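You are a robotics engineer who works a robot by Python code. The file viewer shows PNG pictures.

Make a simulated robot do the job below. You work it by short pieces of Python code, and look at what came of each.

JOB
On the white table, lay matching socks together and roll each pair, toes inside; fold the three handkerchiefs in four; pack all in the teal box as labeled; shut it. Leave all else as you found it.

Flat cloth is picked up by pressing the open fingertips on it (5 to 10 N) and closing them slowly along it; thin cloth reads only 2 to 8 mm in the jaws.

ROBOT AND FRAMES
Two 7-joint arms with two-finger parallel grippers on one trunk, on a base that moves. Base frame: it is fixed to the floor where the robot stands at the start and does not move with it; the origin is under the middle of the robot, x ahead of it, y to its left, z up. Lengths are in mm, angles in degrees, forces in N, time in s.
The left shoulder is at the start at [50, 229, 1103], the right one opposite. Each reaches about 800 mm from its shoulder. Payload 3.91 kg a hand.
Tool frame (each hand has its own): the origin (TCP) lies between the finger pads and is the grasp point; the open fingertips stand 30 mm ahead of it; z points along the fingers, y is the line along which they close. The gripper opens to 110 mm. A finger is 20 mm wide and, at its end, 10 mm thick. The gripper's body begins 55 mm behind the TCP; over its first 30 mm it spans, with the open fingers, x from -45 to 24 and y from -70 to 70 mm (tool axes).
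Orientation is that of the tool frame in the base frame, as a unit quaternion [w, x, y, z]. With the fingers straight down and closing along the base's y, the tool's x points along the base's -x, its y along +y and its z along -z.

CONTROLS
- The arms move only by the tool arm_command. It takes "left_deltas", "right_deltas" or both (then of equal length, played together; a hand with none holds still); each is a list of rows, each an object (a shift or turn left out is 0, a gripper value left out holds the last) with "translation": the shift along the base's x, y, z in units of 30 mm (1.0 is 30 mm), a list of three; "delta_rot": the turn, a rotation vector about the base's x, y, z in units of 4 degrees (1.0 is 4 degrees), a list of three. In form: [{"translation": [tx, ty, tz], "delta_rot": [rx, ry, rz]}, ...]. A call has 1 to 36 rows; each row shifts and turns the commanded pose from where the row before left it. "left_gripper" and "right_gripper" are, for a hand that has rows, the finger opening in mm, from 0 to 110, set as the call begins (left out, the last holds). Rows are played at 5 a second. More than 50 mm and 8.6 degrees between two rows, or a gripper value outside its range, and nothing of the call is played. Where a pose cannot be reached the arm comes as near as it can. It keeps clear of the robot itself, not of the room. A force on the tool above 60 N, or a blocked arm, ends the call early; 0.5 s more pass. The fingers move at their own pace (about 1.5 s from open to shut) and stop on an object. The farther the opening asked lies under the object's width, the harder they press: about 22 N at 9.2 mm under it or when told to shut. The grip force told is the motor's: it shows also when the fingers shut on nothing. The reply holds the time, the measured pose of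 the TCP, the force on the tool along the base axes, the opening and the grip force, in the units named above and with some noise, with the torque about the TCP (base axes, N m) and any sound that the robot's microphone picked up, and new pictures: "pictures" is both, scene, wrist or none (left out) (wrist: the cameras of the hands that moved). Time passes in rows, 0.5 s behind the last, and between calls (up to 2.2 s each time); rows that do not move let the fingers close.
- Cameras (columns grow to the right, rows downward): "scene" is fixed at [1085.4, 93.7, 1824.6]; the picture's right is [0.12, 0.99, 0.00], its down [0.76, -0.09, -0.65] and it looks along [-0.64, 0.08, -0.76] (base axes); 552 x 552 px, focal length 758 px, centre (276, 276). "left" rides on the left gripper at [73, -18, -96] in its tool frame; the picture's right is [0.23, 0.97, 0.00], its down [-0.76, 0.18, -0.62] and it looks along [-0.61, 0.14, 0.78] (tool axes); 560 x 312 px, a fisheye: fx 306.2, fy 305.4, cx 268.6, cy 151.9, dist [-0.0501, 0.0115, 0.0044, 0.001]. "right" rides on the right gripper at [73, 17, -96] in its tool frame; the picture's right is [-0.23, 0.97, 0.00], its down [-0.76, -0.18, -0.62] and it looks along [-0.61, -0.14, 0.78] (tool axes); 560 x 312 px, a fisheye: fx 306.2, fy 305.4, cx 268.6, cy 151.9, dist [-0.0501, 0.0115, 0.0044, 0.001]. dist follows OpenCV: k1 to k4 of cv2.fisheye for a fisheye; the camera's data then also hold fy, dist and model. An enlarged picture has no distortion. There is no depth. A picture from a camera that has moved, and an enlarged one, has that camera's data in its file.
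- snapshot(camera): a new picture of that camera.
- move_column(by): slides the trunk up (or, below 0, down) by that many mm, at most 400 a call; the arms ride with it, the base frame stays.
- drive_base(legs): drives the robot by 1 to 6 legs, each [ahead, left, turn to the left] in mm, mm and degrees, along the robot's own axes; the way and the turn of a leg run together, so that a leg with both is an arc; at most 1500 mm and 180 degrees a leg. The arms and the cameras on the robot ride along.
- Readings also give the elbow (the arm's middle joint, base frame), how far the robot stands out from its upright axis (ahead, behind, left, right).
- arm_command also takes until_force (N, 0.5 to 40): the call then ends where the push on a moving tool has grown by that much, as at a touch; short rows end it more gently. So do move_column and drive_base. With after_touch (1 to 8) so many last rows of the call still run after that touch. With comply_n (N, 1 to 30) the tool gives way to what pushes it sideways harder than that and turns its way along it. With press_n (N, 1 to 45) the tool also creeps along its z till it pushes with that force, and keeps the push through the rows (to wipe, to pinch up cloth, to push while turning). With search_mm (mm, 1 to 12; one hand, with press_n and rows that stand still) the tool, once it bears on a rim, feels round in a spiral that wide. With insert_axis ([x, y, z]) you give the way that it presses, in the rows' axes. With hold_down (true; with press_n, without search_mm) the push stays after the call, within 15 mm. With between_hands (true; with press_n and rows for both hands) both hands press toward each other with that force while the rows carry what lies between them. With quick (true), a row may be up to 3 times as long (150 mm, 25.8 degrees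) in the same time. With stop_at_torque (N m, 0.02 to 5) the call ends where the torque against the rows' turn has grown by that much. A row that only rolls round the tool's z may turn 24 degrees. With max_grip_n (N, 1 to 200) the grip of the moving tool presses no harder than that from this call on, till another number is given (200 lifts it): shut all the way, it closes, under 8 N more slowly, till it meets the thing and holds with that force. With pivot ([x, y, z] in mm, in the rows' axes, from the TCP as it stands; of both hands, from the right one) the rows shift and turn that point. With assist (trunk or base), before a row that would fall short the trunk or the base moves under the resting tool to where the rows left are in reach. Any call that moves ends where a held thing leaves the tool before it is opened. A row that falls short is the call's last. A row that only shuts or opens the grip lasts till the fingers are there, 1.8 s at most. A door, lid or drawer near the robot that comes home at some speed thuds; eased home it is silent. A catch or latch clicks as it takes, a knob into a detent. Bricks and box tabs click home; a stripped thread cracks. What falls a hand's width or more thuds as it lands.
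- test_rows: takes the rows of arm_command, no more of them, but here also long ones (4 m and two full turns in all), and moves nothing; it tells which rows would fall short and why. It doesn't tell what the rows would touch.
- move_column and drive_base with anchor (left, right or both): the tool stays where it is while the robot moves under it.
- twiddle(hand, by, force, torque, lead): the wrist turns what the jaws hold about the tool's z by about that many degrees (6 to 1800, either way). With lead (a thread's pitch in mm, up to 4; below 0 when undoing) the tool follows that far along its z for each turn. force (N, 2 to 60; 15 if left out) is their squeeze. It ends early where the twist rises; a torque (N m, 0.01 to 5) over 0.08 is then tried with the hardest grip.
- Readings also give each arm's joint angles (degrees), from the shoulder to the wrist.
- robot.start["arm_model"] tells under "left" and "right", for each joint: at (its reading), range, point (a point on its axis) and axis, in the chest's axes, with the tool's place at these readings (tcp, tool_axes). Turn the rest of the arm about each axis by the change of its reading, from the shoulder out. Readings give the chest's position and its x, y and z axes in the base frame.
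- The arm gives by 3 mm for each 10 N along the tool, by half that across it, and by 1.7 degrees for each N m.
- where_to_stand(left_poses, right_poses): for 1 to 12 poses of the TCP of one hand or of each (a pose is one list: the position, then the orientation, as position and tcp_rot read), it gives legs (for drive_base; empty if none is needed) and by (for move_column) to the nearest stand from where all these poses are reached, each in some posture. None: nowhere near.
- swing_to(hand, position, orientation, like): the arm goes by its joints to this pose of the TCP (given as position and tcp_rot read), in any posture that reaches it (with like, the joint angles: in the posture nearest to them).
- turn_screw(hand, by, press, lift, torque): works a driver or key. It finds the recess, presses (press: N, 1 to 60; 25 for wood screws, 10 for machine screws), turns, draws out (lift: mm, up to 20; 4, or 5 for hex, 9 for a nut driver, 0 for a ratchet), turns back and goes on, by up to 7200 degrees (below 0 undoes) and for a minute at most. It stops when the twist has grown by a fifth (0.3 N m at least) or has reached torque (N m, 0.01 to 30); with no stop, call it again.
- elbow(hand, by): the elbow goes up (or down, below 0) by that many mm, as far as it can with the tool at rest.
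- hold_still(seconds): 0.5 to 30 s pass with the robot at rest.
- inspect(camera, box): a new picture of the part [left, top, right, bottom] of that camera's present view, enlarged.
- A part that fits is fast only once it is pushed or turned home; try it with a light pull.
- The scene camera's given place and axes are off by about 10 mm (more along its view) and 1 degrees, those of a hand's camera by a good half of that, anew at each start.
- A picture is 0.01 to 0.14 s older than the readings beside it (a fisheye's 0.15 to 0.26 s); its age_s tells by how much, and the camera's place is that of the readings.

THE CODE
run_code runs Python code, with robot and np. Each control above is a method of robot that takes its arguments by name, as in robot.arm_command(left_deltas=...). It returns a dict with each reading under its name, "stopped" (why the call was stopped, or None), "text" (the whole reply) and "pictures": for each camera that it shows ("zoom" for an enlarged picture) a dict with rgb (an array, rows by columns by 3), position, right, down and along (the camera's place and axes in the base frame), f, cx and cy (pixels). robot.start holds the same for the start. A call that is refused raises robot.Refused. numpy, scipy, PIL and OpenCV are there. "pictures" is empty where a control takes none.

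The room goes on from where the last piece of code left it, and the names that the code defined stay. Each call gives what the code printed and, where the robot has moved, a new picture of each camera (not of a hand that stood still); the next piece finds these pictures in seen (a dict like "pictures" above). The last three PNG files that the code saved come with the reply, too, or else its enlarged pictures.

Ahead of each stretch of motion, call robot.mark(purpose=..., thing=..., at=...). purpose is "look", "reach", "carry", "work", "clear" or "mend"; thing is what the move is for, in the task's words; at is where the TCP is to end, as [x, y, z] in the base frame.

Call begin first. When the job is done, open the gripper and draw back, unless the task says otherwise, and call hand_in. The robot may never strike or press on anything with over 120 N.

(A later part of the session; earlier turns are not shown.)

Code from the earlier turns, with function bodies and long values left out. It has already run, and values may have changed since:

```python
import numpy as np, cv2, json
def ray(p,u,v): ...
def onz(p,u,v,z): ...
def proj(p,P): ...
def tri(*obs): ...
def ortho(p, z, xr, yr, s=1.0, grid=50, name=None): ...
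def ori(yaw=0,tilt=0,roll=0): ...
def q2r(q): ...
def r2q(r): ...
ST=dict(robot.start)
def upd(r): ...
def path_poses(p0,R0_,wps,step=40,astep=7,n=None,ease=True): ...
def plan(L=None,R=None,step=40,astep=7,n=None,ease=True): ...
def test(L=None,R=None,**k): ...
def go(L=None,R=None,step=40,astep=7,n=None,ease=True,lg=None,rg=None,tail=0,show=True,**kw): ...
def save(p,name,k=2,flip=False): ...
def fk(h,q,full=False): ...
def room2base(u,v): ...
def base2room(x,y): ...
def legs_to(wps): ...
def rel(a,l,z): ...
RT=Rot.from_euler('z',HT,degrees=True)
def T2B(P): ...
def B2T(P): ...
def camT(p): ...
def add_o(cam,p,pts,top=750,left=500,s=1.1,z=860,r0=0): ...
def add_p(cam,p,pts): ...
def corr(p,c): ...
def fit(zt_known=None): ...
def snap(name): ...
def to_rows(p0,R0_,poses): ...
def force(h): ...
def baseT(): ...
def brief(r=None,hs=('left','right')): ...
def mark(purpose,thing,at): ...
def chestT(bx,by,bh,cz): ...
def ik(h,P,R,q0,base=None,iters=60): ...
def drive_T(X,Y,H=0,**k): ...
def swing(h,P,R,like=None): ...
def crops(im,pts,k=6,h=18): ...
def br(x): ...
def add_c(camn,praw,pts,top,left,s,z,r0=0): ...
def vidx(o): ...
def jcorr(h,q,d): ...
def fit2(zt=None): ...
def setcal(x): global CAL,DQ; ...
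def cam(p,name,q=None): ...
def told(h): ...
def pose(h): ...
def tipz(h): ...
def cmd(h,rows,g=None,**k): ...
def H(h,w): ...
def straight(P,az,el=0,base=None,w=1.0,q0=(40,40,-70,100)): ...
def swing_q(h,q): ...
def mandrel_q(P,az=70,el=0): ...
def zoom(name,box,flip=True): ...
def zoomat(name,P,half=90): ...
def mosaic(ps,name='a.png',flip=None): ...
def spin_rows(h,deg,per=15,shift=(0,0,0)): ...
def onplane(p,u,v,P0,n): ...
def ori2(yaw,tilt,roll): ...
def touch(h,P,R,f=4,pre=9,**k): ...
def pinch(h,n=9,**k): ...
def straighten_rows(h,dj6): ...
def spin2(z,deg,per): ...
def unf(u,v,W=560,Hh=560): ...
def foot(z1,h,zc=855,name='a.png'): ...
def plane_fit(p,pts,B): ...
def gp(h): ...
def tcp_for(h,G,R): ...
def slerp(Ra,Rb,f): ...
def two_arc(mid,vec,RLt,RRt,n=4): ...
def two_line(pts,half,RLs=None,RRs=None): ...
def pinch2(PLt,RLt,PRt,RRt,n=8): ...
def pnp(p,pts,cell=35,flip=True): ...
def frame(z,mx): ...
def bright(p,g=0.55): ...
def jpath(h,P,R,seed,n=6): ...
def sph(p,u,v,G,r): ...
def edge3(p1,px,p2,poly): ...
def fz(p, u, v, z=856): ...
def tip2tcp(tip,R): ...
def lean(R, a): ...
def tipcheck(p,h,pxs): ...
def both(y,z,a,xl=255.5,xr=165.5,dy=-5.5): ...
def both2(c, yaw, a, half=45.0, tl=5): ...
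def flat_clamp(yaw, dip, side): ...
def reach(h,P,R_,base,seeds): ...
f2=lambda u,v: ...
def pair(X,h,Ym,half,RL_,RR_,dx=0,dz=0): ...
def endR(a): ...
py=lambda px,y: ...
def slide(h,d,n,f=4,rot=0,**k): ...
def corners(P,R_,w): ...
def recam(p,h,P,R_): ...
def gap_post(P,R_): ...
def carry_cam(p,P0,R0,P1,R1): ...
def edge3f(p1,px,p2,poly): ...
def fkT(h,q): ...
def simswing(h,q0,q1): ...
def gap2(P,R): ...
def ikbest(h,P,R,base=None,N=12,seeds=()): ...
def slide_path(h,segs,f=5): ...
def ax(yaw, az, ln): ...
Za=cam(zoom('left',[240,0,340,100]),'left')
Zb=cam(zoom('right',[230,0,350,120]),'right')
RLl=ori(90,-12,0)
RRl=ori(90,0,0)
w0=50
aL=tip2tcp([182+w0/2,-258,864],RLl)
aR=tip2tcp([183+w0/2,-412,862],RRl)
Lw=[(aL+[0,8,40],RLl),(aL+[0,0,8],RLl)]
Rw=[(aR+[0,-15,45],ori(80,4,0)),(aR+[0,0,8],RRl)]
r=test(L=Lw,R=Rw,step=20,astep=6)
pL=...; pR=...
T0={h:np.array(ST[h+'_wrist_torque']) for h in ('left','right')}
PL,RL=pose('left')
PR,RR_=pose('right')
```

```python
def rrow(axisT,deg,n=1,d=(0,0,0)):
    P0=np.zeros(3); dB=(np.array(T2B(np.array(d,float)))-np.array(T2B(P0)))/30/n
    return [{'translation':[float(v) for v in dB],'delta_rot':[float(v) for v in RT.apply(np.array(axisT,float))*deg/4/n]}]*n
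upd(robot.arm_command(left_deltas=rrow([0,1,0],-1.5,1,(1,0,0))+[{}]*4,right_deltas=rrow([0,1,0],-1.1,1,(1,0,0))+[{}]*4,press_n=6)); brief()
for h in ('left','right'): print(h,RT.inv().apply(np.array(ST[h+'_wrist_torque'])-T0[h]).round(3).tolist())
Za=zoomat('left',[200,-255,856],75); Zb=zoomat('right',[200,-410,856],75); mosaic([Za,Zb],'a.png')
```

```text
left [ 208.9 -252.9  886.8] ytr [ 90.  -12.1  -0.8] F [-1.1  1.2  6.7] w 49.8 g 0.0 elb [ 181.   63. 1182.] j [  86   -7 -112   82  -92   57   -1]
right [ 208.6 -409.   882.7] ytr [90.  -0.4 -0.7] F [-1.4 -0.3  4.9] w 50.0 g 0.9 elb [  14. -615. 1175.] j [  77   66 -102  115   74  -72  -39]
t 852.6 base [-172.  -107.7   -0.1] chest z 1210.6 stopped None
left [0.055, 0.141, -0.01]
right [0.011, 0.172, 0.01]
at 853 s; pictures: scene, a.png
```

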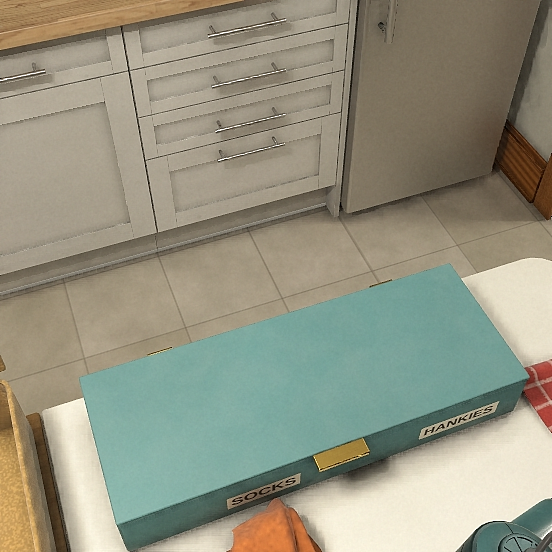

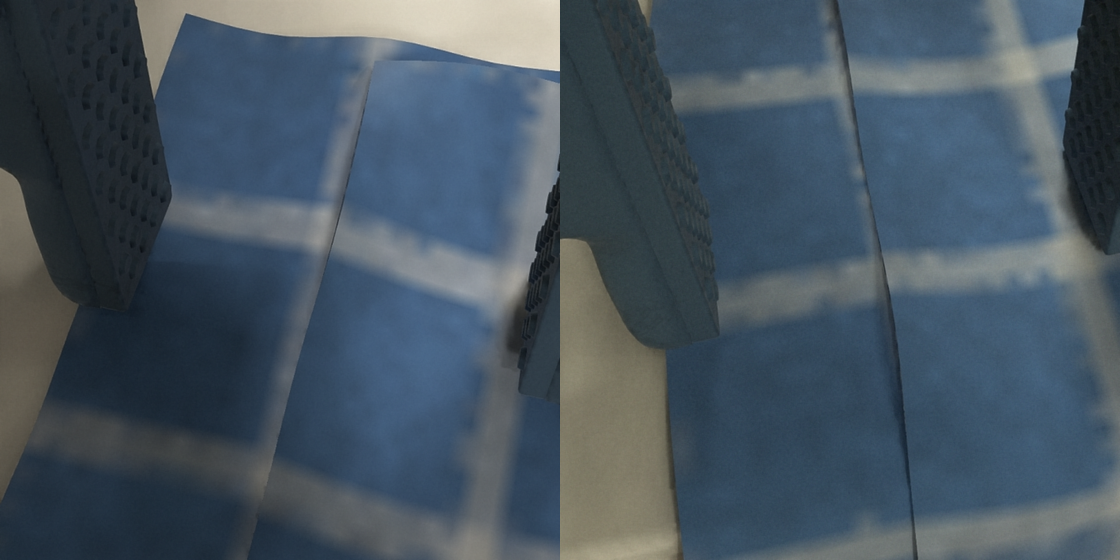

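```python
upd(robot.arm_command(left_deltas=[{}]*2,right_deltas=rrow([0,1,0],0.35)+[{}],press_n=6))
for h in ('left','right'): print(h,RT.inv().apply(np.array(ST[h+'_wrist_torque'])-T0[h]).round(3).tolist(),force(h).round(1))
rows=rrow([0,1,0],0,2,(-10,0,0))+[{}]
upd(robot.arm_command(left_deltas=rows,right_deltas=rows,left_gripper=26,right_gripper=26,press_n=6)); brief()
for h in ('left','right'): print(h,RT.inv().apply(np.array(ST[h+'_wrist_torque'])-T0[h]).round(3).tolist())
pR=snap('right'); pL=snap('left')
save(pR,'a.png',flip=True); save(pL,'b.png',flip=True)
```

```text
left [0.045, 0.143, -0.01] [-0.7  1.   6.2]
right [0.006, 0.194, 0.03] [-1.7 -0.4  6.4]
left [ 199.2 -252.9  886.7] ytr [ 89.8 -12.1  -1.2] F [1.4 0.8 6.2] w 25.8 g 0.5 elb [ 181.   63. 1184.] j [  86   -7 -112   84  -94   57    2]
right [ 199.6 -408.6  882.6] ytr [90.3 -0.2 -0.6] F [-0.7  0.2  4.6] w 25.8 g 0.5 elb [   8. -618. 1175.] j [  77   68 -102  116   74  -72  -38]
t 854.2 base [-171.9 -107.7   -0.1] chest z 1210.7 stopped None
left [0.032, 0.003, -0.01]
right [0.024, 0.015, 0.0]
at 855 s; pictures: scene, right, left, a.png, b.png
```

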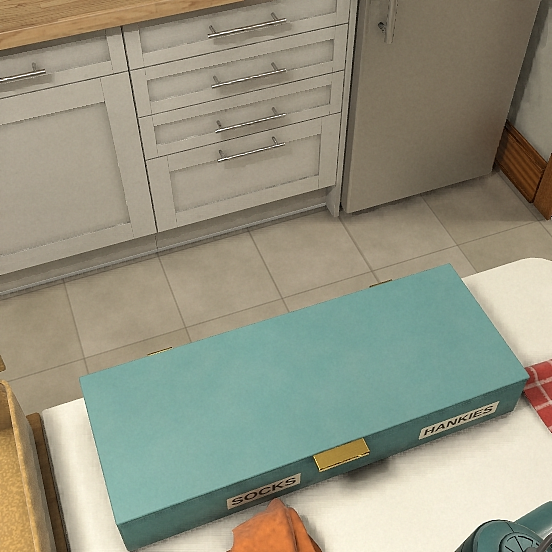

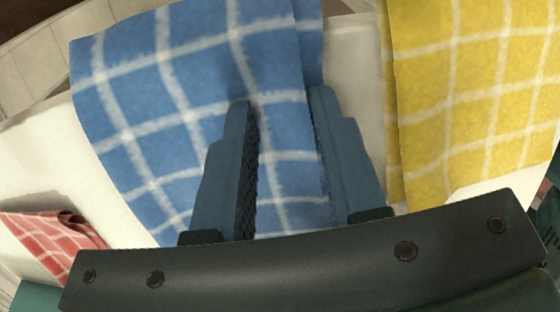

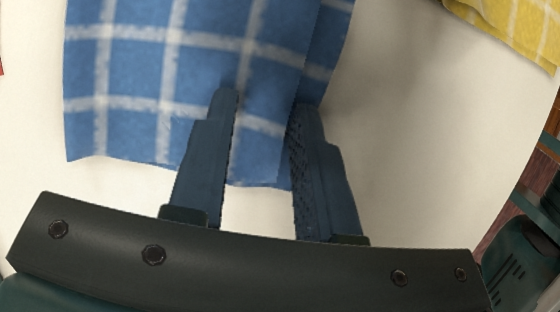

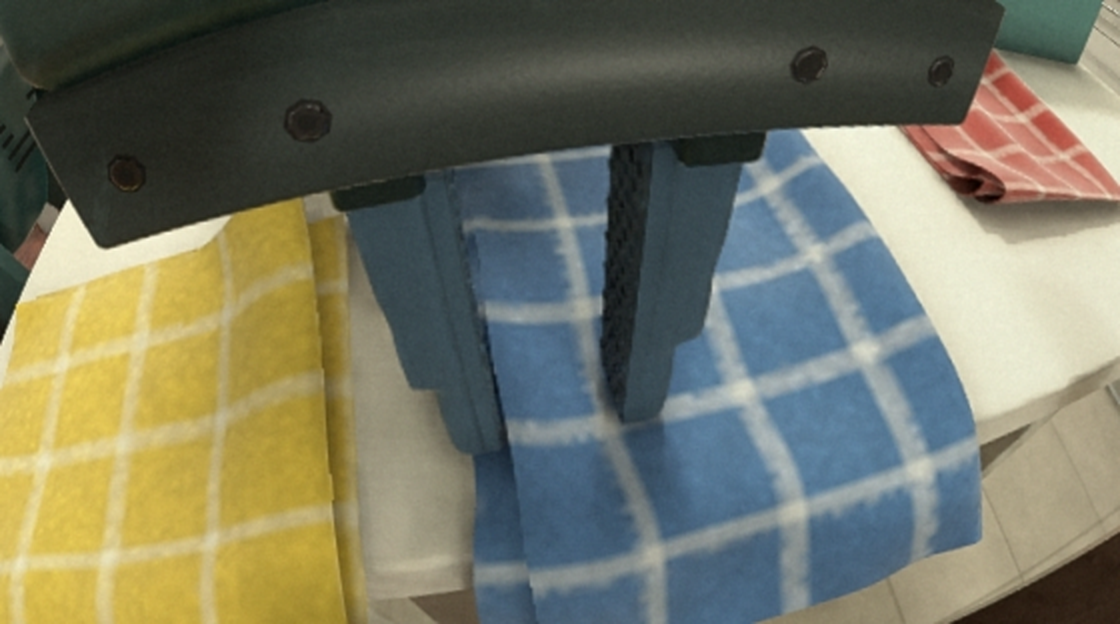

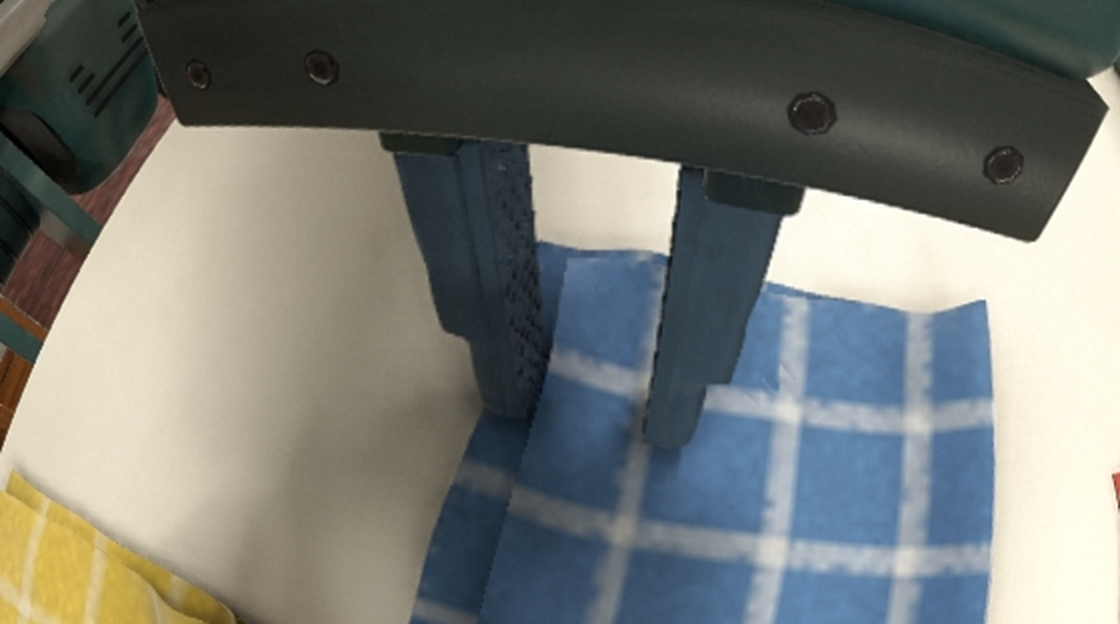

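```python
PL,RL=pose('left'); PR,RR_=pose('right')
mark('clear','blue handkerchief',PR+[0,0,50])
go([(PL+[0,0,25],RL),(PL+[0,10,60],RL)],[(PR+[0,0,25],RR_),(PR+[8,-18,60],ori(75,6,0))],step=14,tail=1)
pR=snap('right'); pL=snap('left')
save(pR,'a.png',flip=True); save(pL,'b.png',flip=True)
```

```text
left [ 198.9 -242.5  944.8] ytr [ 89.8 -12.   -1.2] F [0.4 0.8 0.1] w 25.6 g 0.1 elb [ 185.   82. 1219.] j [  93   -4 -107   90  -90   62    2]
right [ 207.4 -427.5  941.1] ytr [75.   6.1 -0. ] F [-0.  -0.1  0.1] w 25.4 g 0.1 elb [ -25. -633. 1193.] j [ 81  75 -96 118  85 -74 -33]
t 856.5 base [-172.  -107.7   -0.1] chest z 1210.7 stopped None
at 857 s; pictures: scene, right, left, a.png, b.png
```

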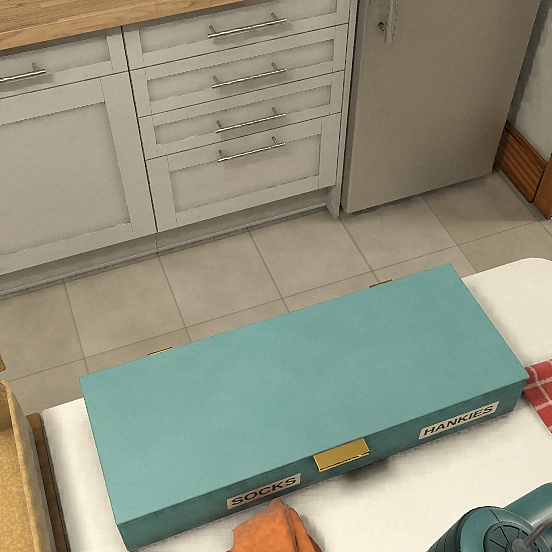

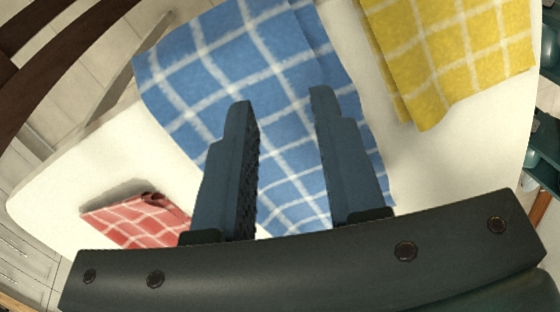

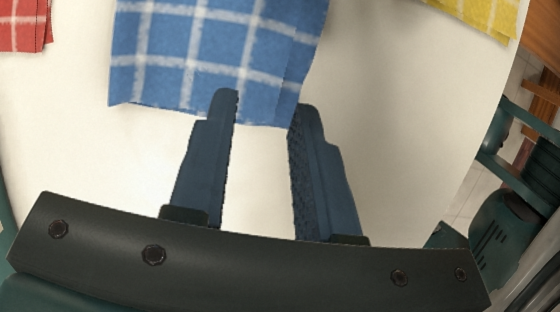

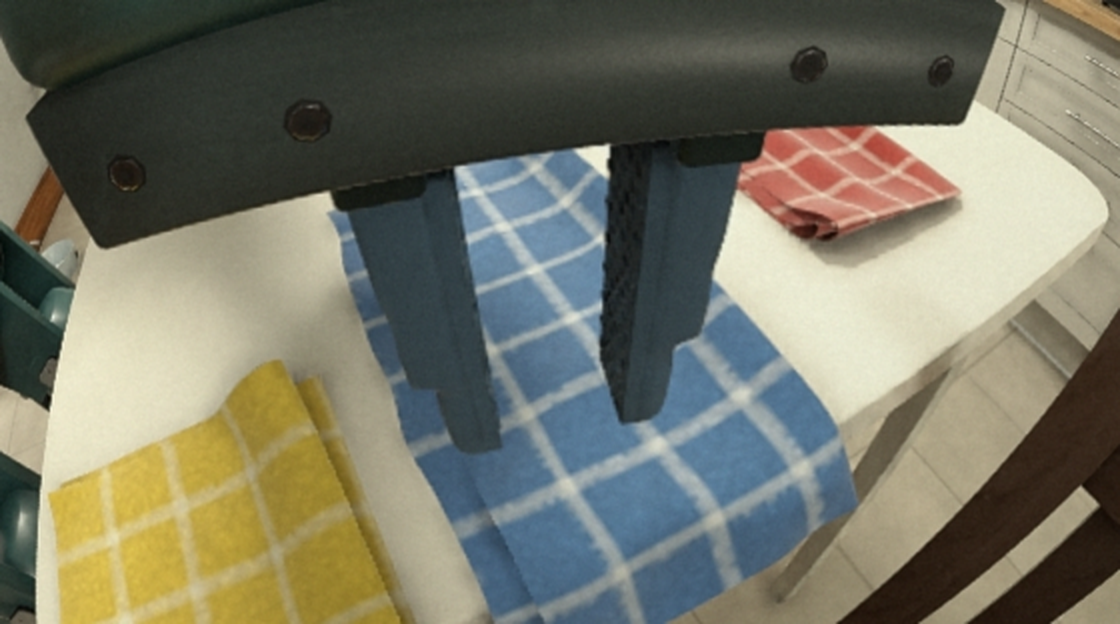

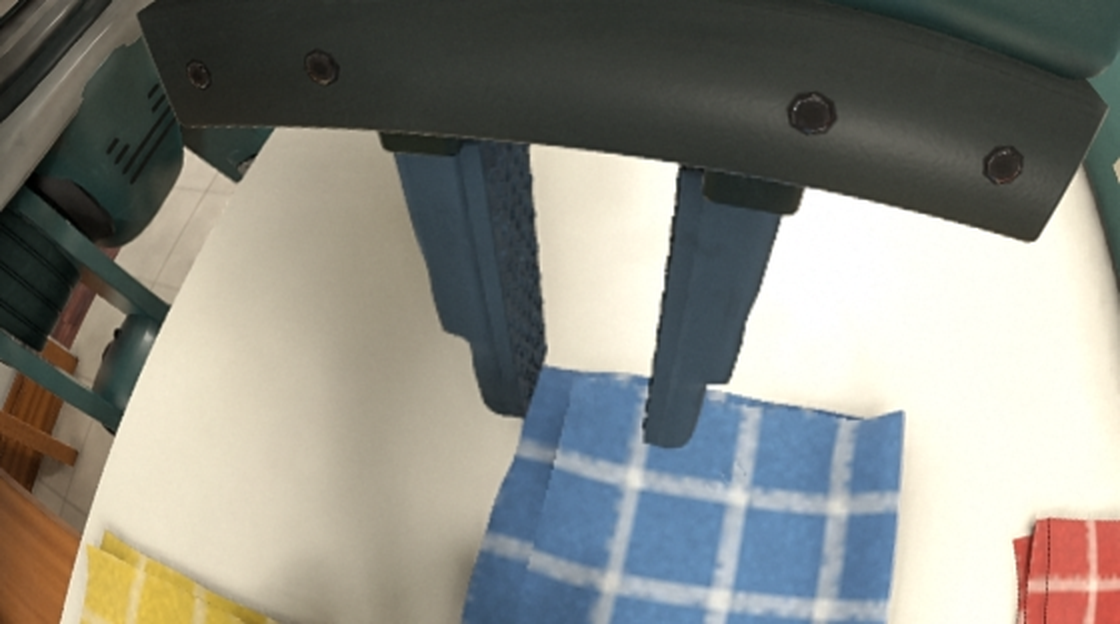

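```python
print('L',[fz(pL,*u,z=z).round() for u,z in [((545,366),856),((573,377),858),((482,540),856),((530,560),858),((903,412),868),((890,600),864)]])
print('R',[fz(pR,*u,z=z).round() for u,z in [((452,527),856),((490,512),858),((488,615),852),((540,615),853),((857,508),850),((832,415),862)]])
Lw=[(np.array([225,-120,1030.]),ori(55,10,0)),(np.array([255,20,1060.]),ori(10,45,0))]
Rw=[(tip2tcp((225,-478,935),lean(ori(30,0),35)),lean(ori(30,0),35)),(tip2tcp((243,-500,885),endR(64)),endR(64))]
r=test(L=Lw,R=Rw,step=26,astep=7)
if 'every row' in r['text']:
    mark('reach','blue handkerchief',Rw[-1][0])
    go(Lw,Rw,step=26,astep=7,rg=70,lg=92,tail=1)
    pR2=snap('right'); pL2=snap('left'); save(pR2,'a.png',flip=True); save(pL2,'b.png',flip=True)
```

```text
L [array([ 175., -220.,  856.]), array([ 185., -222.,  858.]), array([ 169., -284.,  856.]), array([ 186., -286.,  858.]), array([ 302., -217.,  868.]), array([ 305., -282.,  864.])]
R [array([ 174., -412.,  856.]), array([ 187., -414.,  858.]), array([ 172., -443.,  852.]), array([ 186., -450.,  853.]), array([ 295., -473.,  850.]), array([ 305., -442.,  862.])]
17 rows: every row is in reach
left [ 253.2   19.9 1058.8] ytr [ 9.9 45.3 -0.6] F [-0.7  1.9 -0.4] w 92.0 g 0.0 elb [ 121.  254. 1348.] j [ 122   29 -126  135 -127   77  -58]
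right [ 240.3 -530.9  895.6] ytr [-0.6  0.7 64.2] F [ 2.  -0.7 -1.9] w 69.7 g 0.1 elb [  -3. -614. 1134.] j [ 57  66 -91  54 159 -89 -35]
t 860.5 base [-172.  -107.7   -0.1] chest z 1211.0 stopped None
at 861 s; pictures: scene, right, left, a.png, b.png
```

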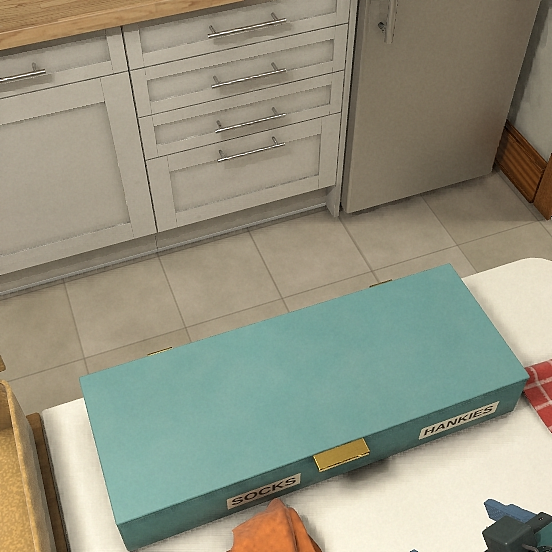

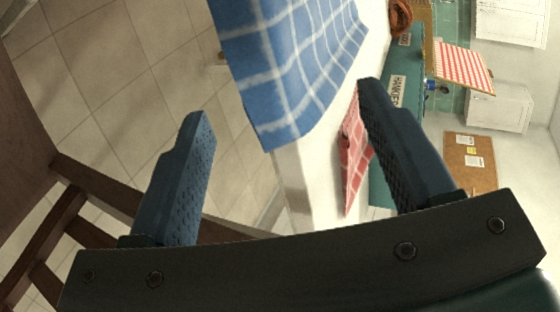

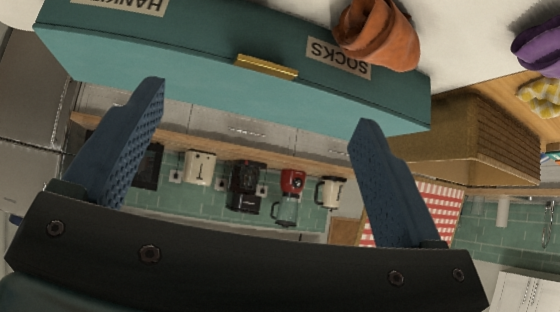

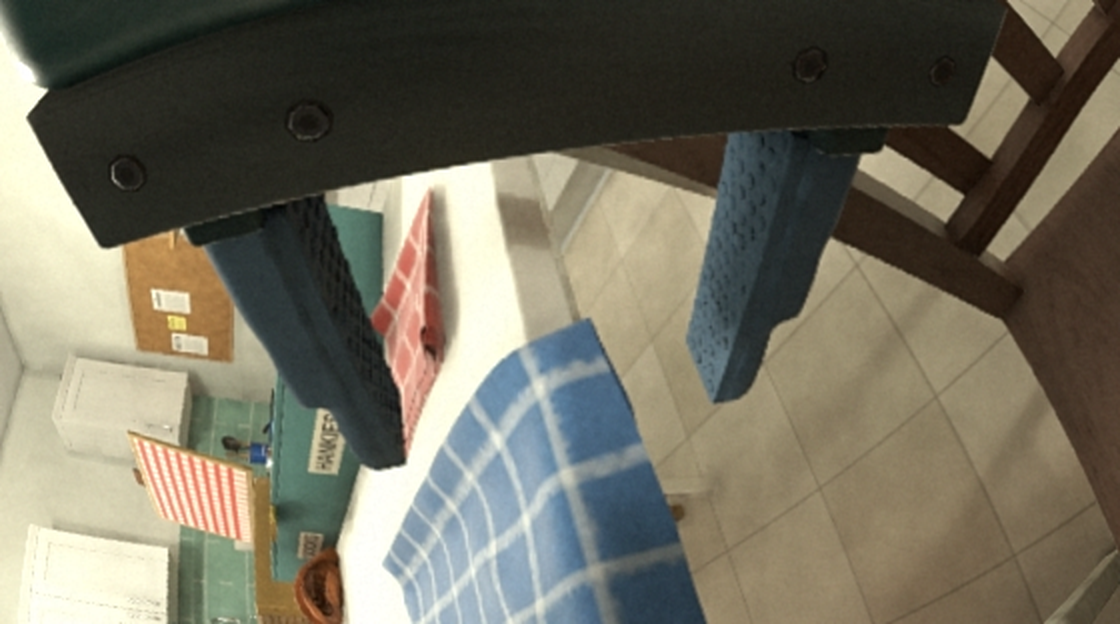

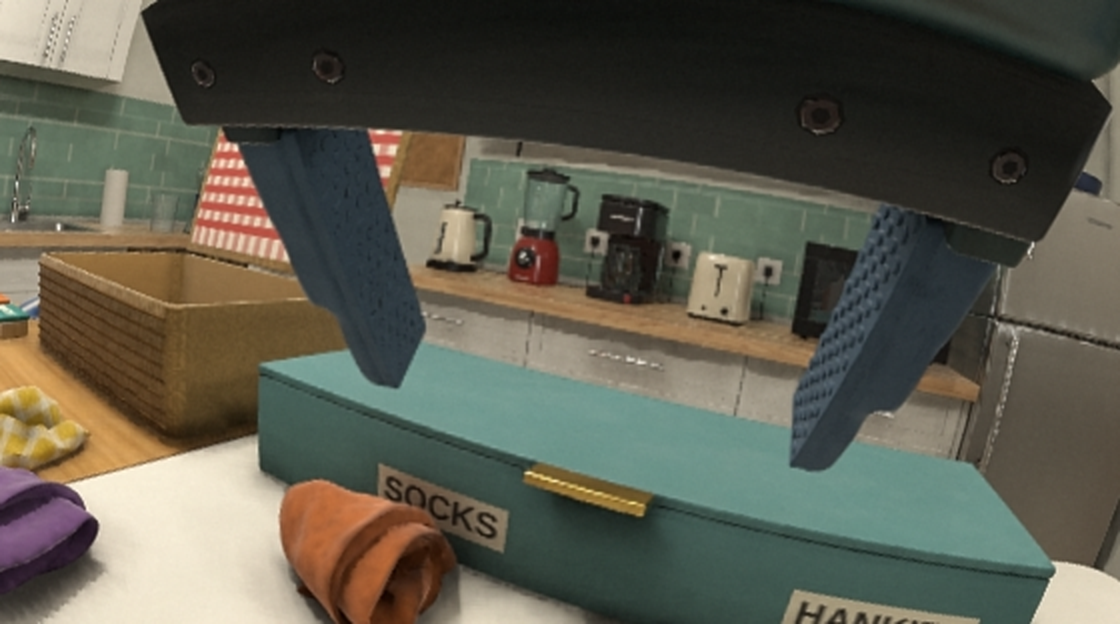

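```python
pBox1=pL2
print(tri((pR,*f2(857,508)),(pR2,*f2(590,319))), tri((pR,*f2(733,585)),(pR2,*f2(642,450))), tri((pR,*f2(818,530)),(pR2,*f2(610,365))))
Rc=endR(72)
for y,z in ((-490,858),(-447,852)):
    P=tip2tcp((243,y,z),Rc); print('lower finger inner tip',(P+Rc.apply([0,-38,30])).round(),(P+Rc.apply([0,38,30])).round())
```

```text
(array([ 303.2, -471.5,  839.4]), [0.9, 0.9]) (array([ 249.9, -467.5,  832. ]), [1.3, 1.3]) (array([ 286.3, -468.2,  834.6]), [0.1, 0.1])
lower finger inner tip [ 243. -502.  822.] [ 243. -478.  894.]
lower finger inner tip [ 243. -459.  816.] [ 243. -435.  888.]
at 861 s; pictures: none, as the robot has not moved
```

```python
Xc=240
W=[(tip2tcp((Xc,-490,858),endR(71)),endR(71)),(tip2tcp((Xc,-462,851),Rc),Rc),(tip2tcp((Xc,-438,851),Rc),Rc)]
r=test(R=W,step=14,astep=4)
if 'every row' in r['text']:
    mark('reach','blue handkerchief',tip2tcp((Xc,-450,855),Rc))
    go(R=W,step=14,astep=4,rg=72,show=False)
    Za=zoomat('right',[Xc,-460,845],75)
    go(R=[(tip2tcp((Xc,-446,853),Rc),Rc)],n=2,ease=False,rg=42,show=False)
    go(R=[(tip2tcp((Xc,-452,854),Rc),Rc)],n=2,ease=False,rg=18,show=False)
    Zb=zoomat('right',[Xc,-460,850],75); mosaic([Za,Zb],'a.png'); brief(hs=('right',))
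```

```text
8 rows: every row is in reach
right [ 240.  -480.5  863.3] ytr [ 0.4 -0.  72.3] F [ 2.2 -1.  -2.4] w 17.8 g 0.0 elb [  -7. -593. 1076.] j [ 38  58 -63  52 151 -91 -32]
t 864.0 base [-172.  -107.7   -0.1] chest z 1210.9 stopped None
at 864 s; pictures: scene, right, a.png
```

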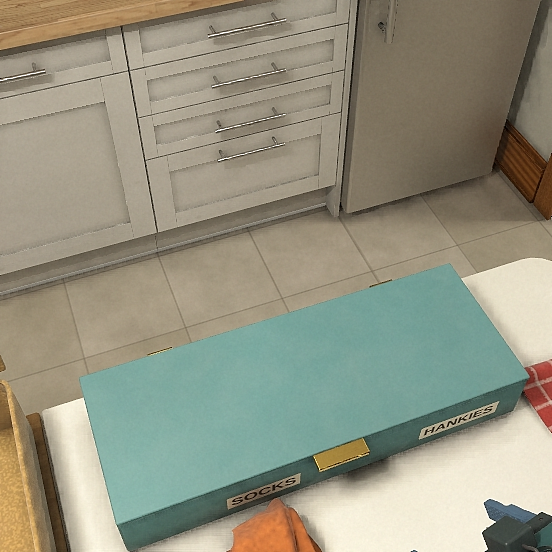

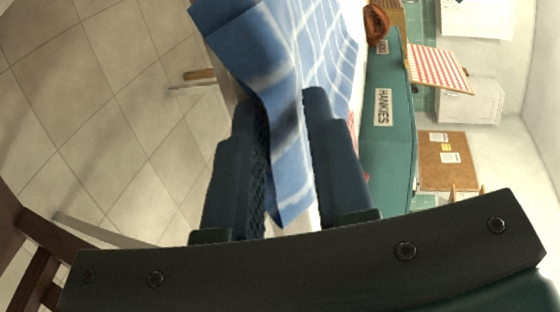

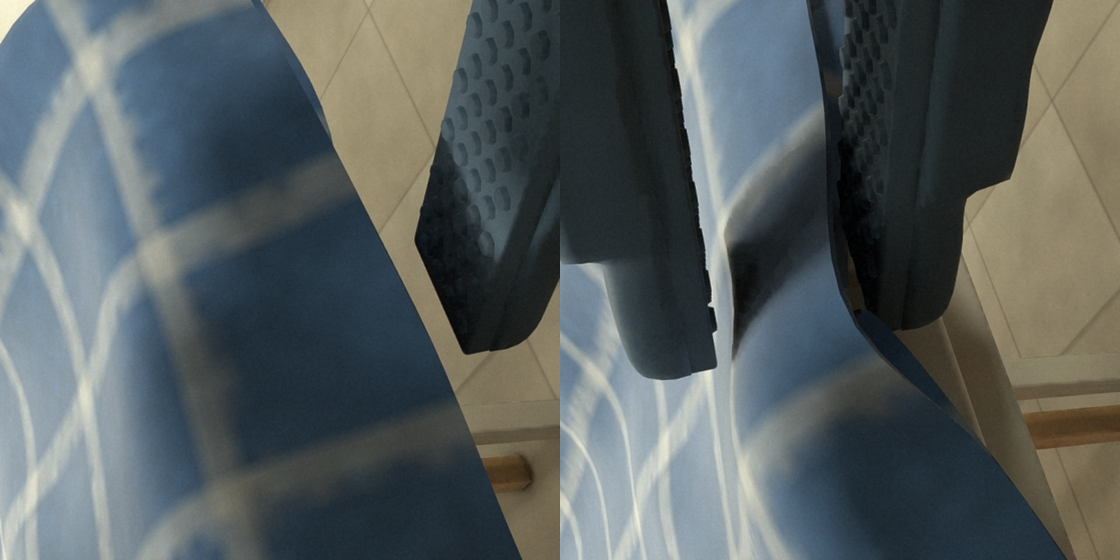

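```python
go(R=[(tip2tcp((Xc,-453,857),Rc),Rc)],n=2,ease=False,rg=0,tail=2)
Zb=zoomat('right',[Xc,-460,855],60); pR=snap('right'); mosaic([Zb],'a.png'); save(pR,'b.png',flip=True)
```

```text
right [ 240.  -481.7  866.9] ytr [-0.2  0.3 71.5] F [ 2.4 -1.2 -2.1] w 2.7 g 5.6 elb [ -13. -596. 1075.] j [ 36  59 -59  54 149 -91 -31]
t 865.0 base [-172.  -107.7   -0.1] chest z 1210.9 stopped None
at 865 s; pictures: scene, right, a.png, b.png
```

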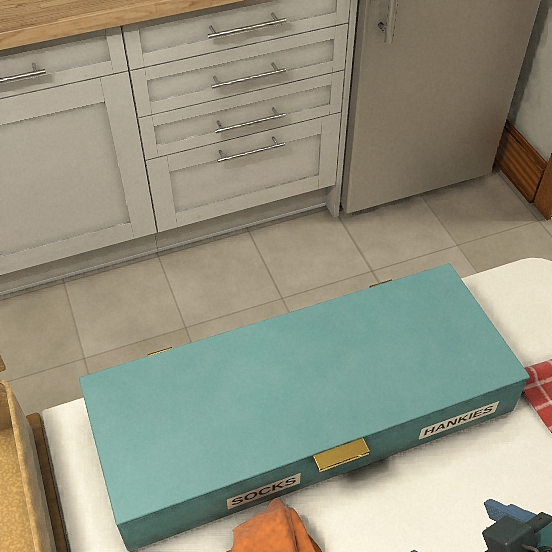

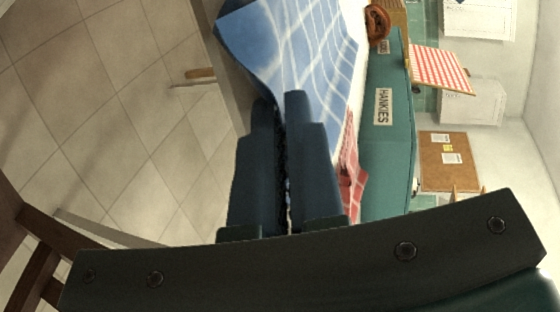

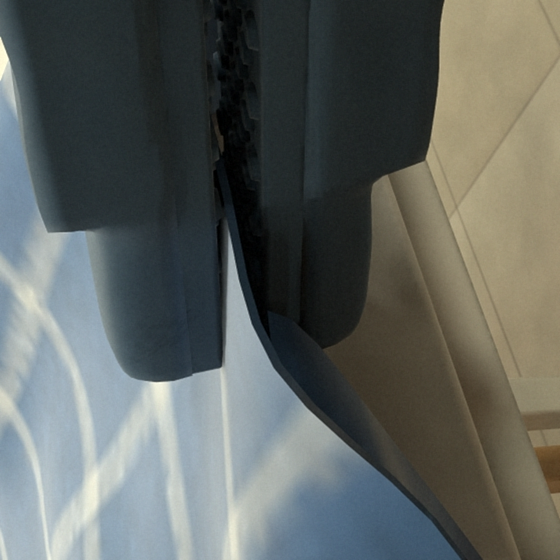

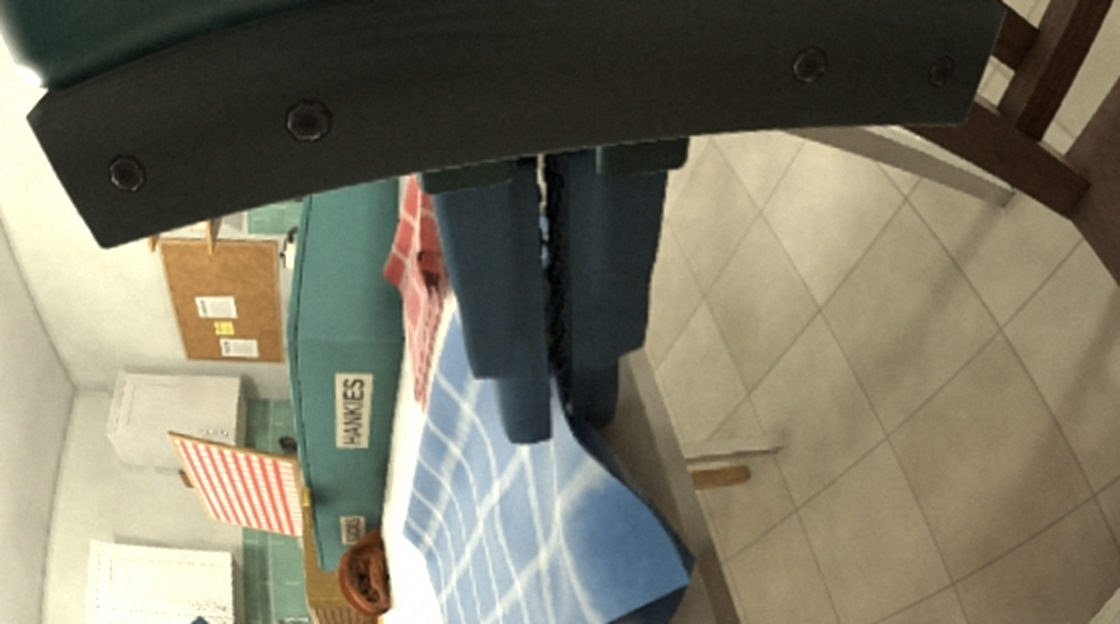

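```python
over=[(240,-450,890,62),(240,-427,933,40),(240,-388,960,18),(240,-345,965,0),(240,-301,951,-14),(240,-270,921,-23),(240,-254,896,-27)]
W=[(tip2tcp([x,y,z],endR(a)),endR(a)) for x,y,z,a in over]
r=test(R=W,step=18,astep=6)
if 'every row' in r['text']:
    mark('work','blue handkerchief',W[-1][0])
    go(R=W,step=18,astep=6,tail=2)
    pR=snap('right'); save(pR,'a.png',flip=True)
    P,R=pose('right'); print(P+R.apply([0,0,30]))
```

```text
24 rows: every row is in reach
right [ 239.3 -233.9  923.4] ytr [ -1.3  -0.5 -24.7] F [-1.3  0.1  0.2] w 2.7 g 5.2 elb [ 169. -436. 1171.] j [  83   22 -103  100   78 -102   80]
t 870.3 base [-172.  -107.7   -0.1] chest z 1209.8 stopped None
[ 238.8 -246.5  896.2]
at 870 s; pictures: scene, right, a.png
```

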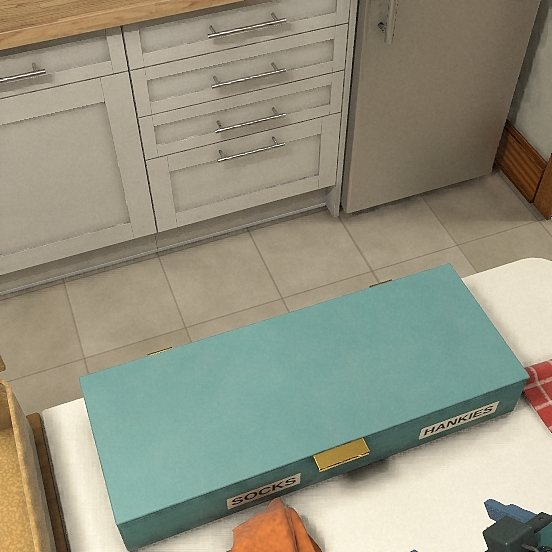

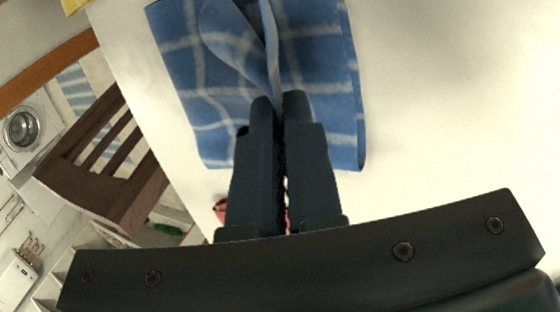

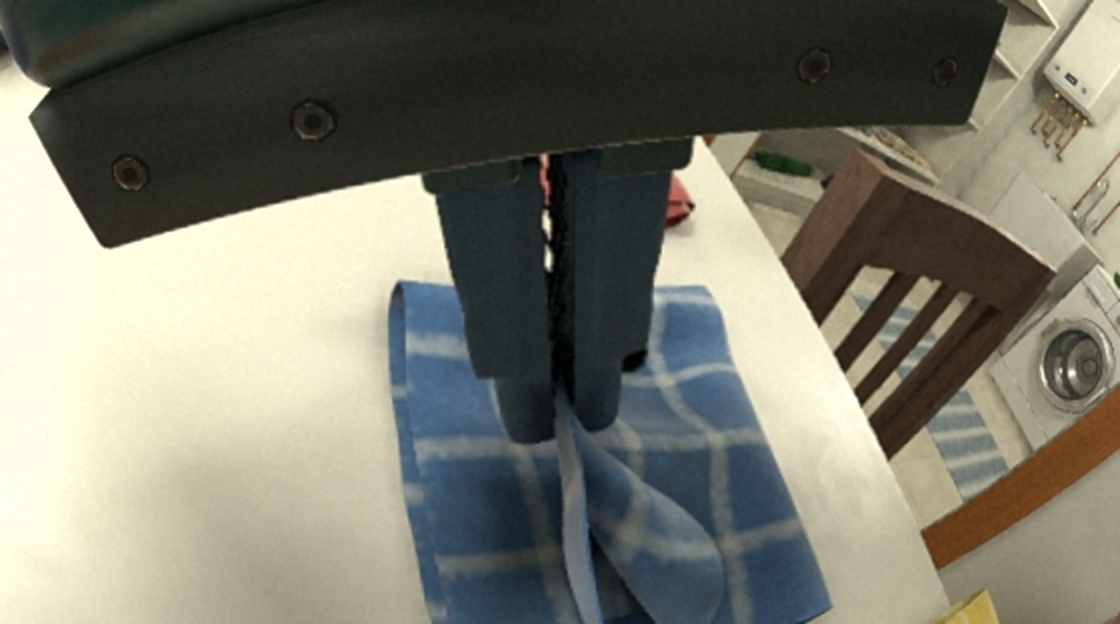

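```python
for u,z in [((398,282),862),((392,400),856),((410,545),856),((430,620),856),((440,570),858),((708,288),868),((765,440),863),((831,607),860)]: print(u,fz(pR,*u,z=z).round())
Za=cam(zoom('right',[140,0,300,160]),'right'); Zb=cam(zoom('right',[190,80,330,220]),'right'); mosaic([Za,Zb],'a.png')
```

```text
(398, 282) [ 308. -219.  862.]
(392, 400) [ 265. -216.  856.]
(410, 545) [ 220. -216.  856.]
(430, 620) [ 199. -218.  856.]
(440, 570) [ 212. -222.  858.]
(708, 288) [ 320. -353.  868.]
(765, 440) [ 246. -351.  863.]
(831, 607) [ 176. -353.  860.]
at 870 s; pictures: a.png
```

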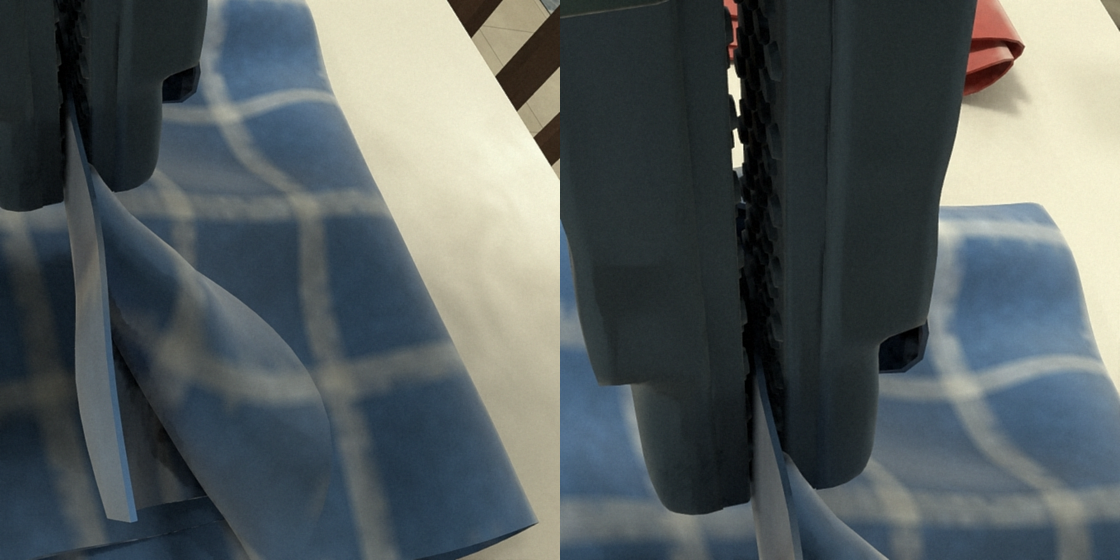

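```python
W=[(tip2tcp([240,-238,885],endR(-37)),endR(-37)),(tip2tcp([240,-232,874],endR(-45)),endR(-45))]
corners(*W[-1],22)
r=test(R=W,step=8,astep=4)
if 'every row' in r['text']:
    mark('work','blue handkerchief',W[-1][0])
    go(R=W,step=8,astep=4,tail=1)
    P,R=pose('right'); print(P+R.apply([0,0,30]))
    pR=snap('right'); save(pR,'a.png',flip=True)
```

```text
tip lowest [ 250. -217.  859.] X [230. 250.] Y [-247. -217.]
body lowest [ 285. -122.  885.] X [216. 285.] Y [-221. -122.]
cam lowest [ 190. -126.  916.] X [142. 190.] Y [-165.  -91.]
7 rows: every row is in reach
right [ 239.1 -209.7  893.9] ytr [ -0.1  -0.2 -45.1] F [-2.2  0.3 -0.3] w 2.7 g 5.5 elb [ 186. -327. 1182.] j [  86    1 -121   83   85 -105   83]
t 872.1 base [-172.  -107.7   -0.1] chest z 1210.8 stopped None
[ 239.  -231.   872.7]
at 872 s; pictures: scene, right, a.png
```

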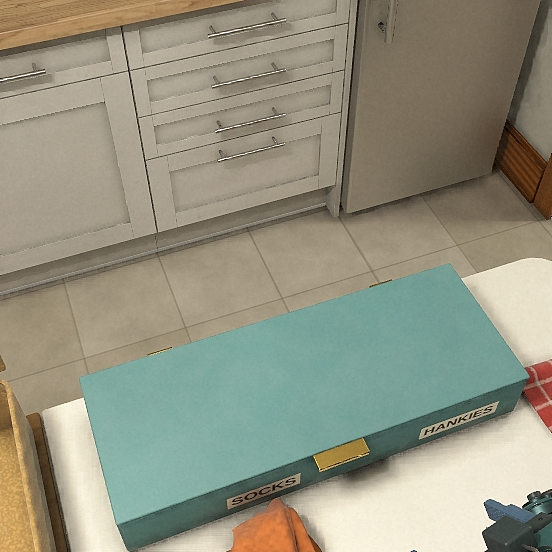

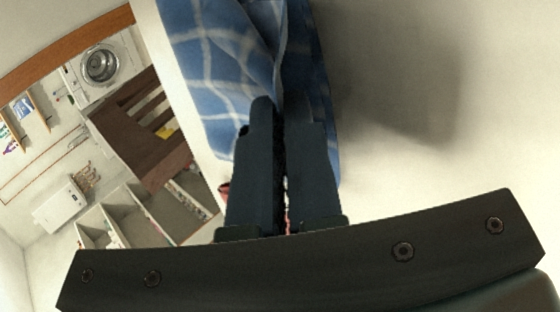

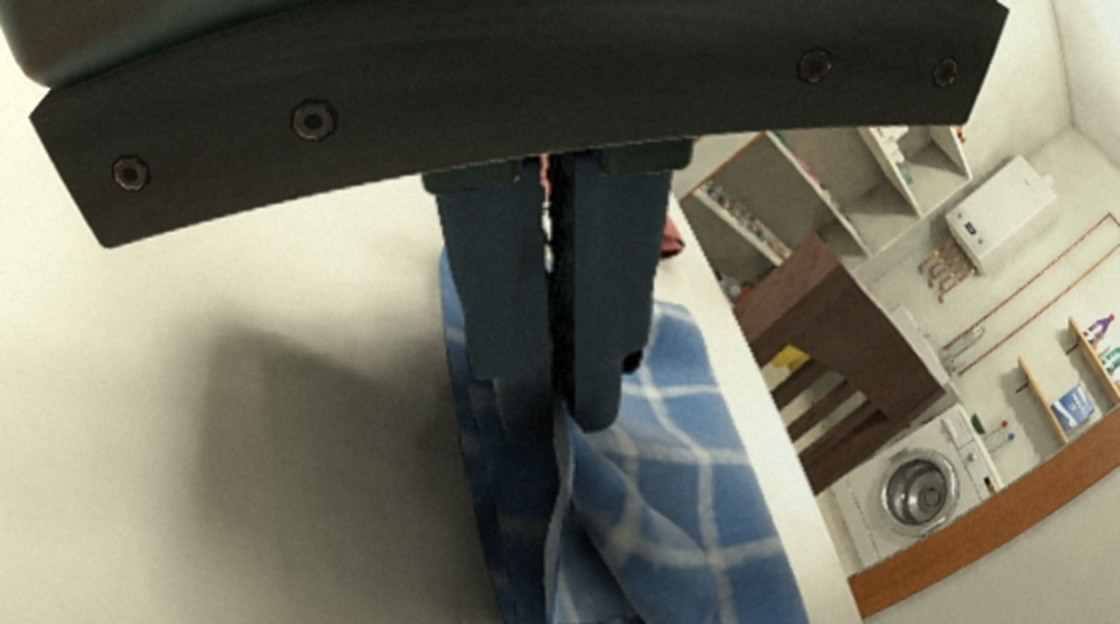

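```python
mark('clear','blue handkerchief',pose('right')[0]+[0,0,80])
cmd('right',[{}]*2,g=20)
Za=snap('right')
W=[(tip2tcp([240,-208,876],endR(-42)),endR(-42)),(tip2tcp([238,-200,905],endR(-30)),endR(-30)),(tip2tcp([225,-255,965],lean(ori(35,0),-5)),lean(ori(35,0),-5))]
go(R=W,step=16,astep=6,tail=1)
pR=snap('right'); save(Za,'a.png',flip=True); save(pR,'b.png',flip=True)
```

```text
right [ 239.7 -198.6  896.7] ytr [ -0.1  -0.5 -43.6] F [-2.2  0.2 -0.4] w 19.7 g 0.0 elb [ 186. -323. 1181.] j [  86    0 -120   82   85 -105   83]
t 874.0 base [-172.  -107.7   -0.1] chest z 1210.8 stopped None
at 874 s; pictures: scene, right, a.png, b.png
```

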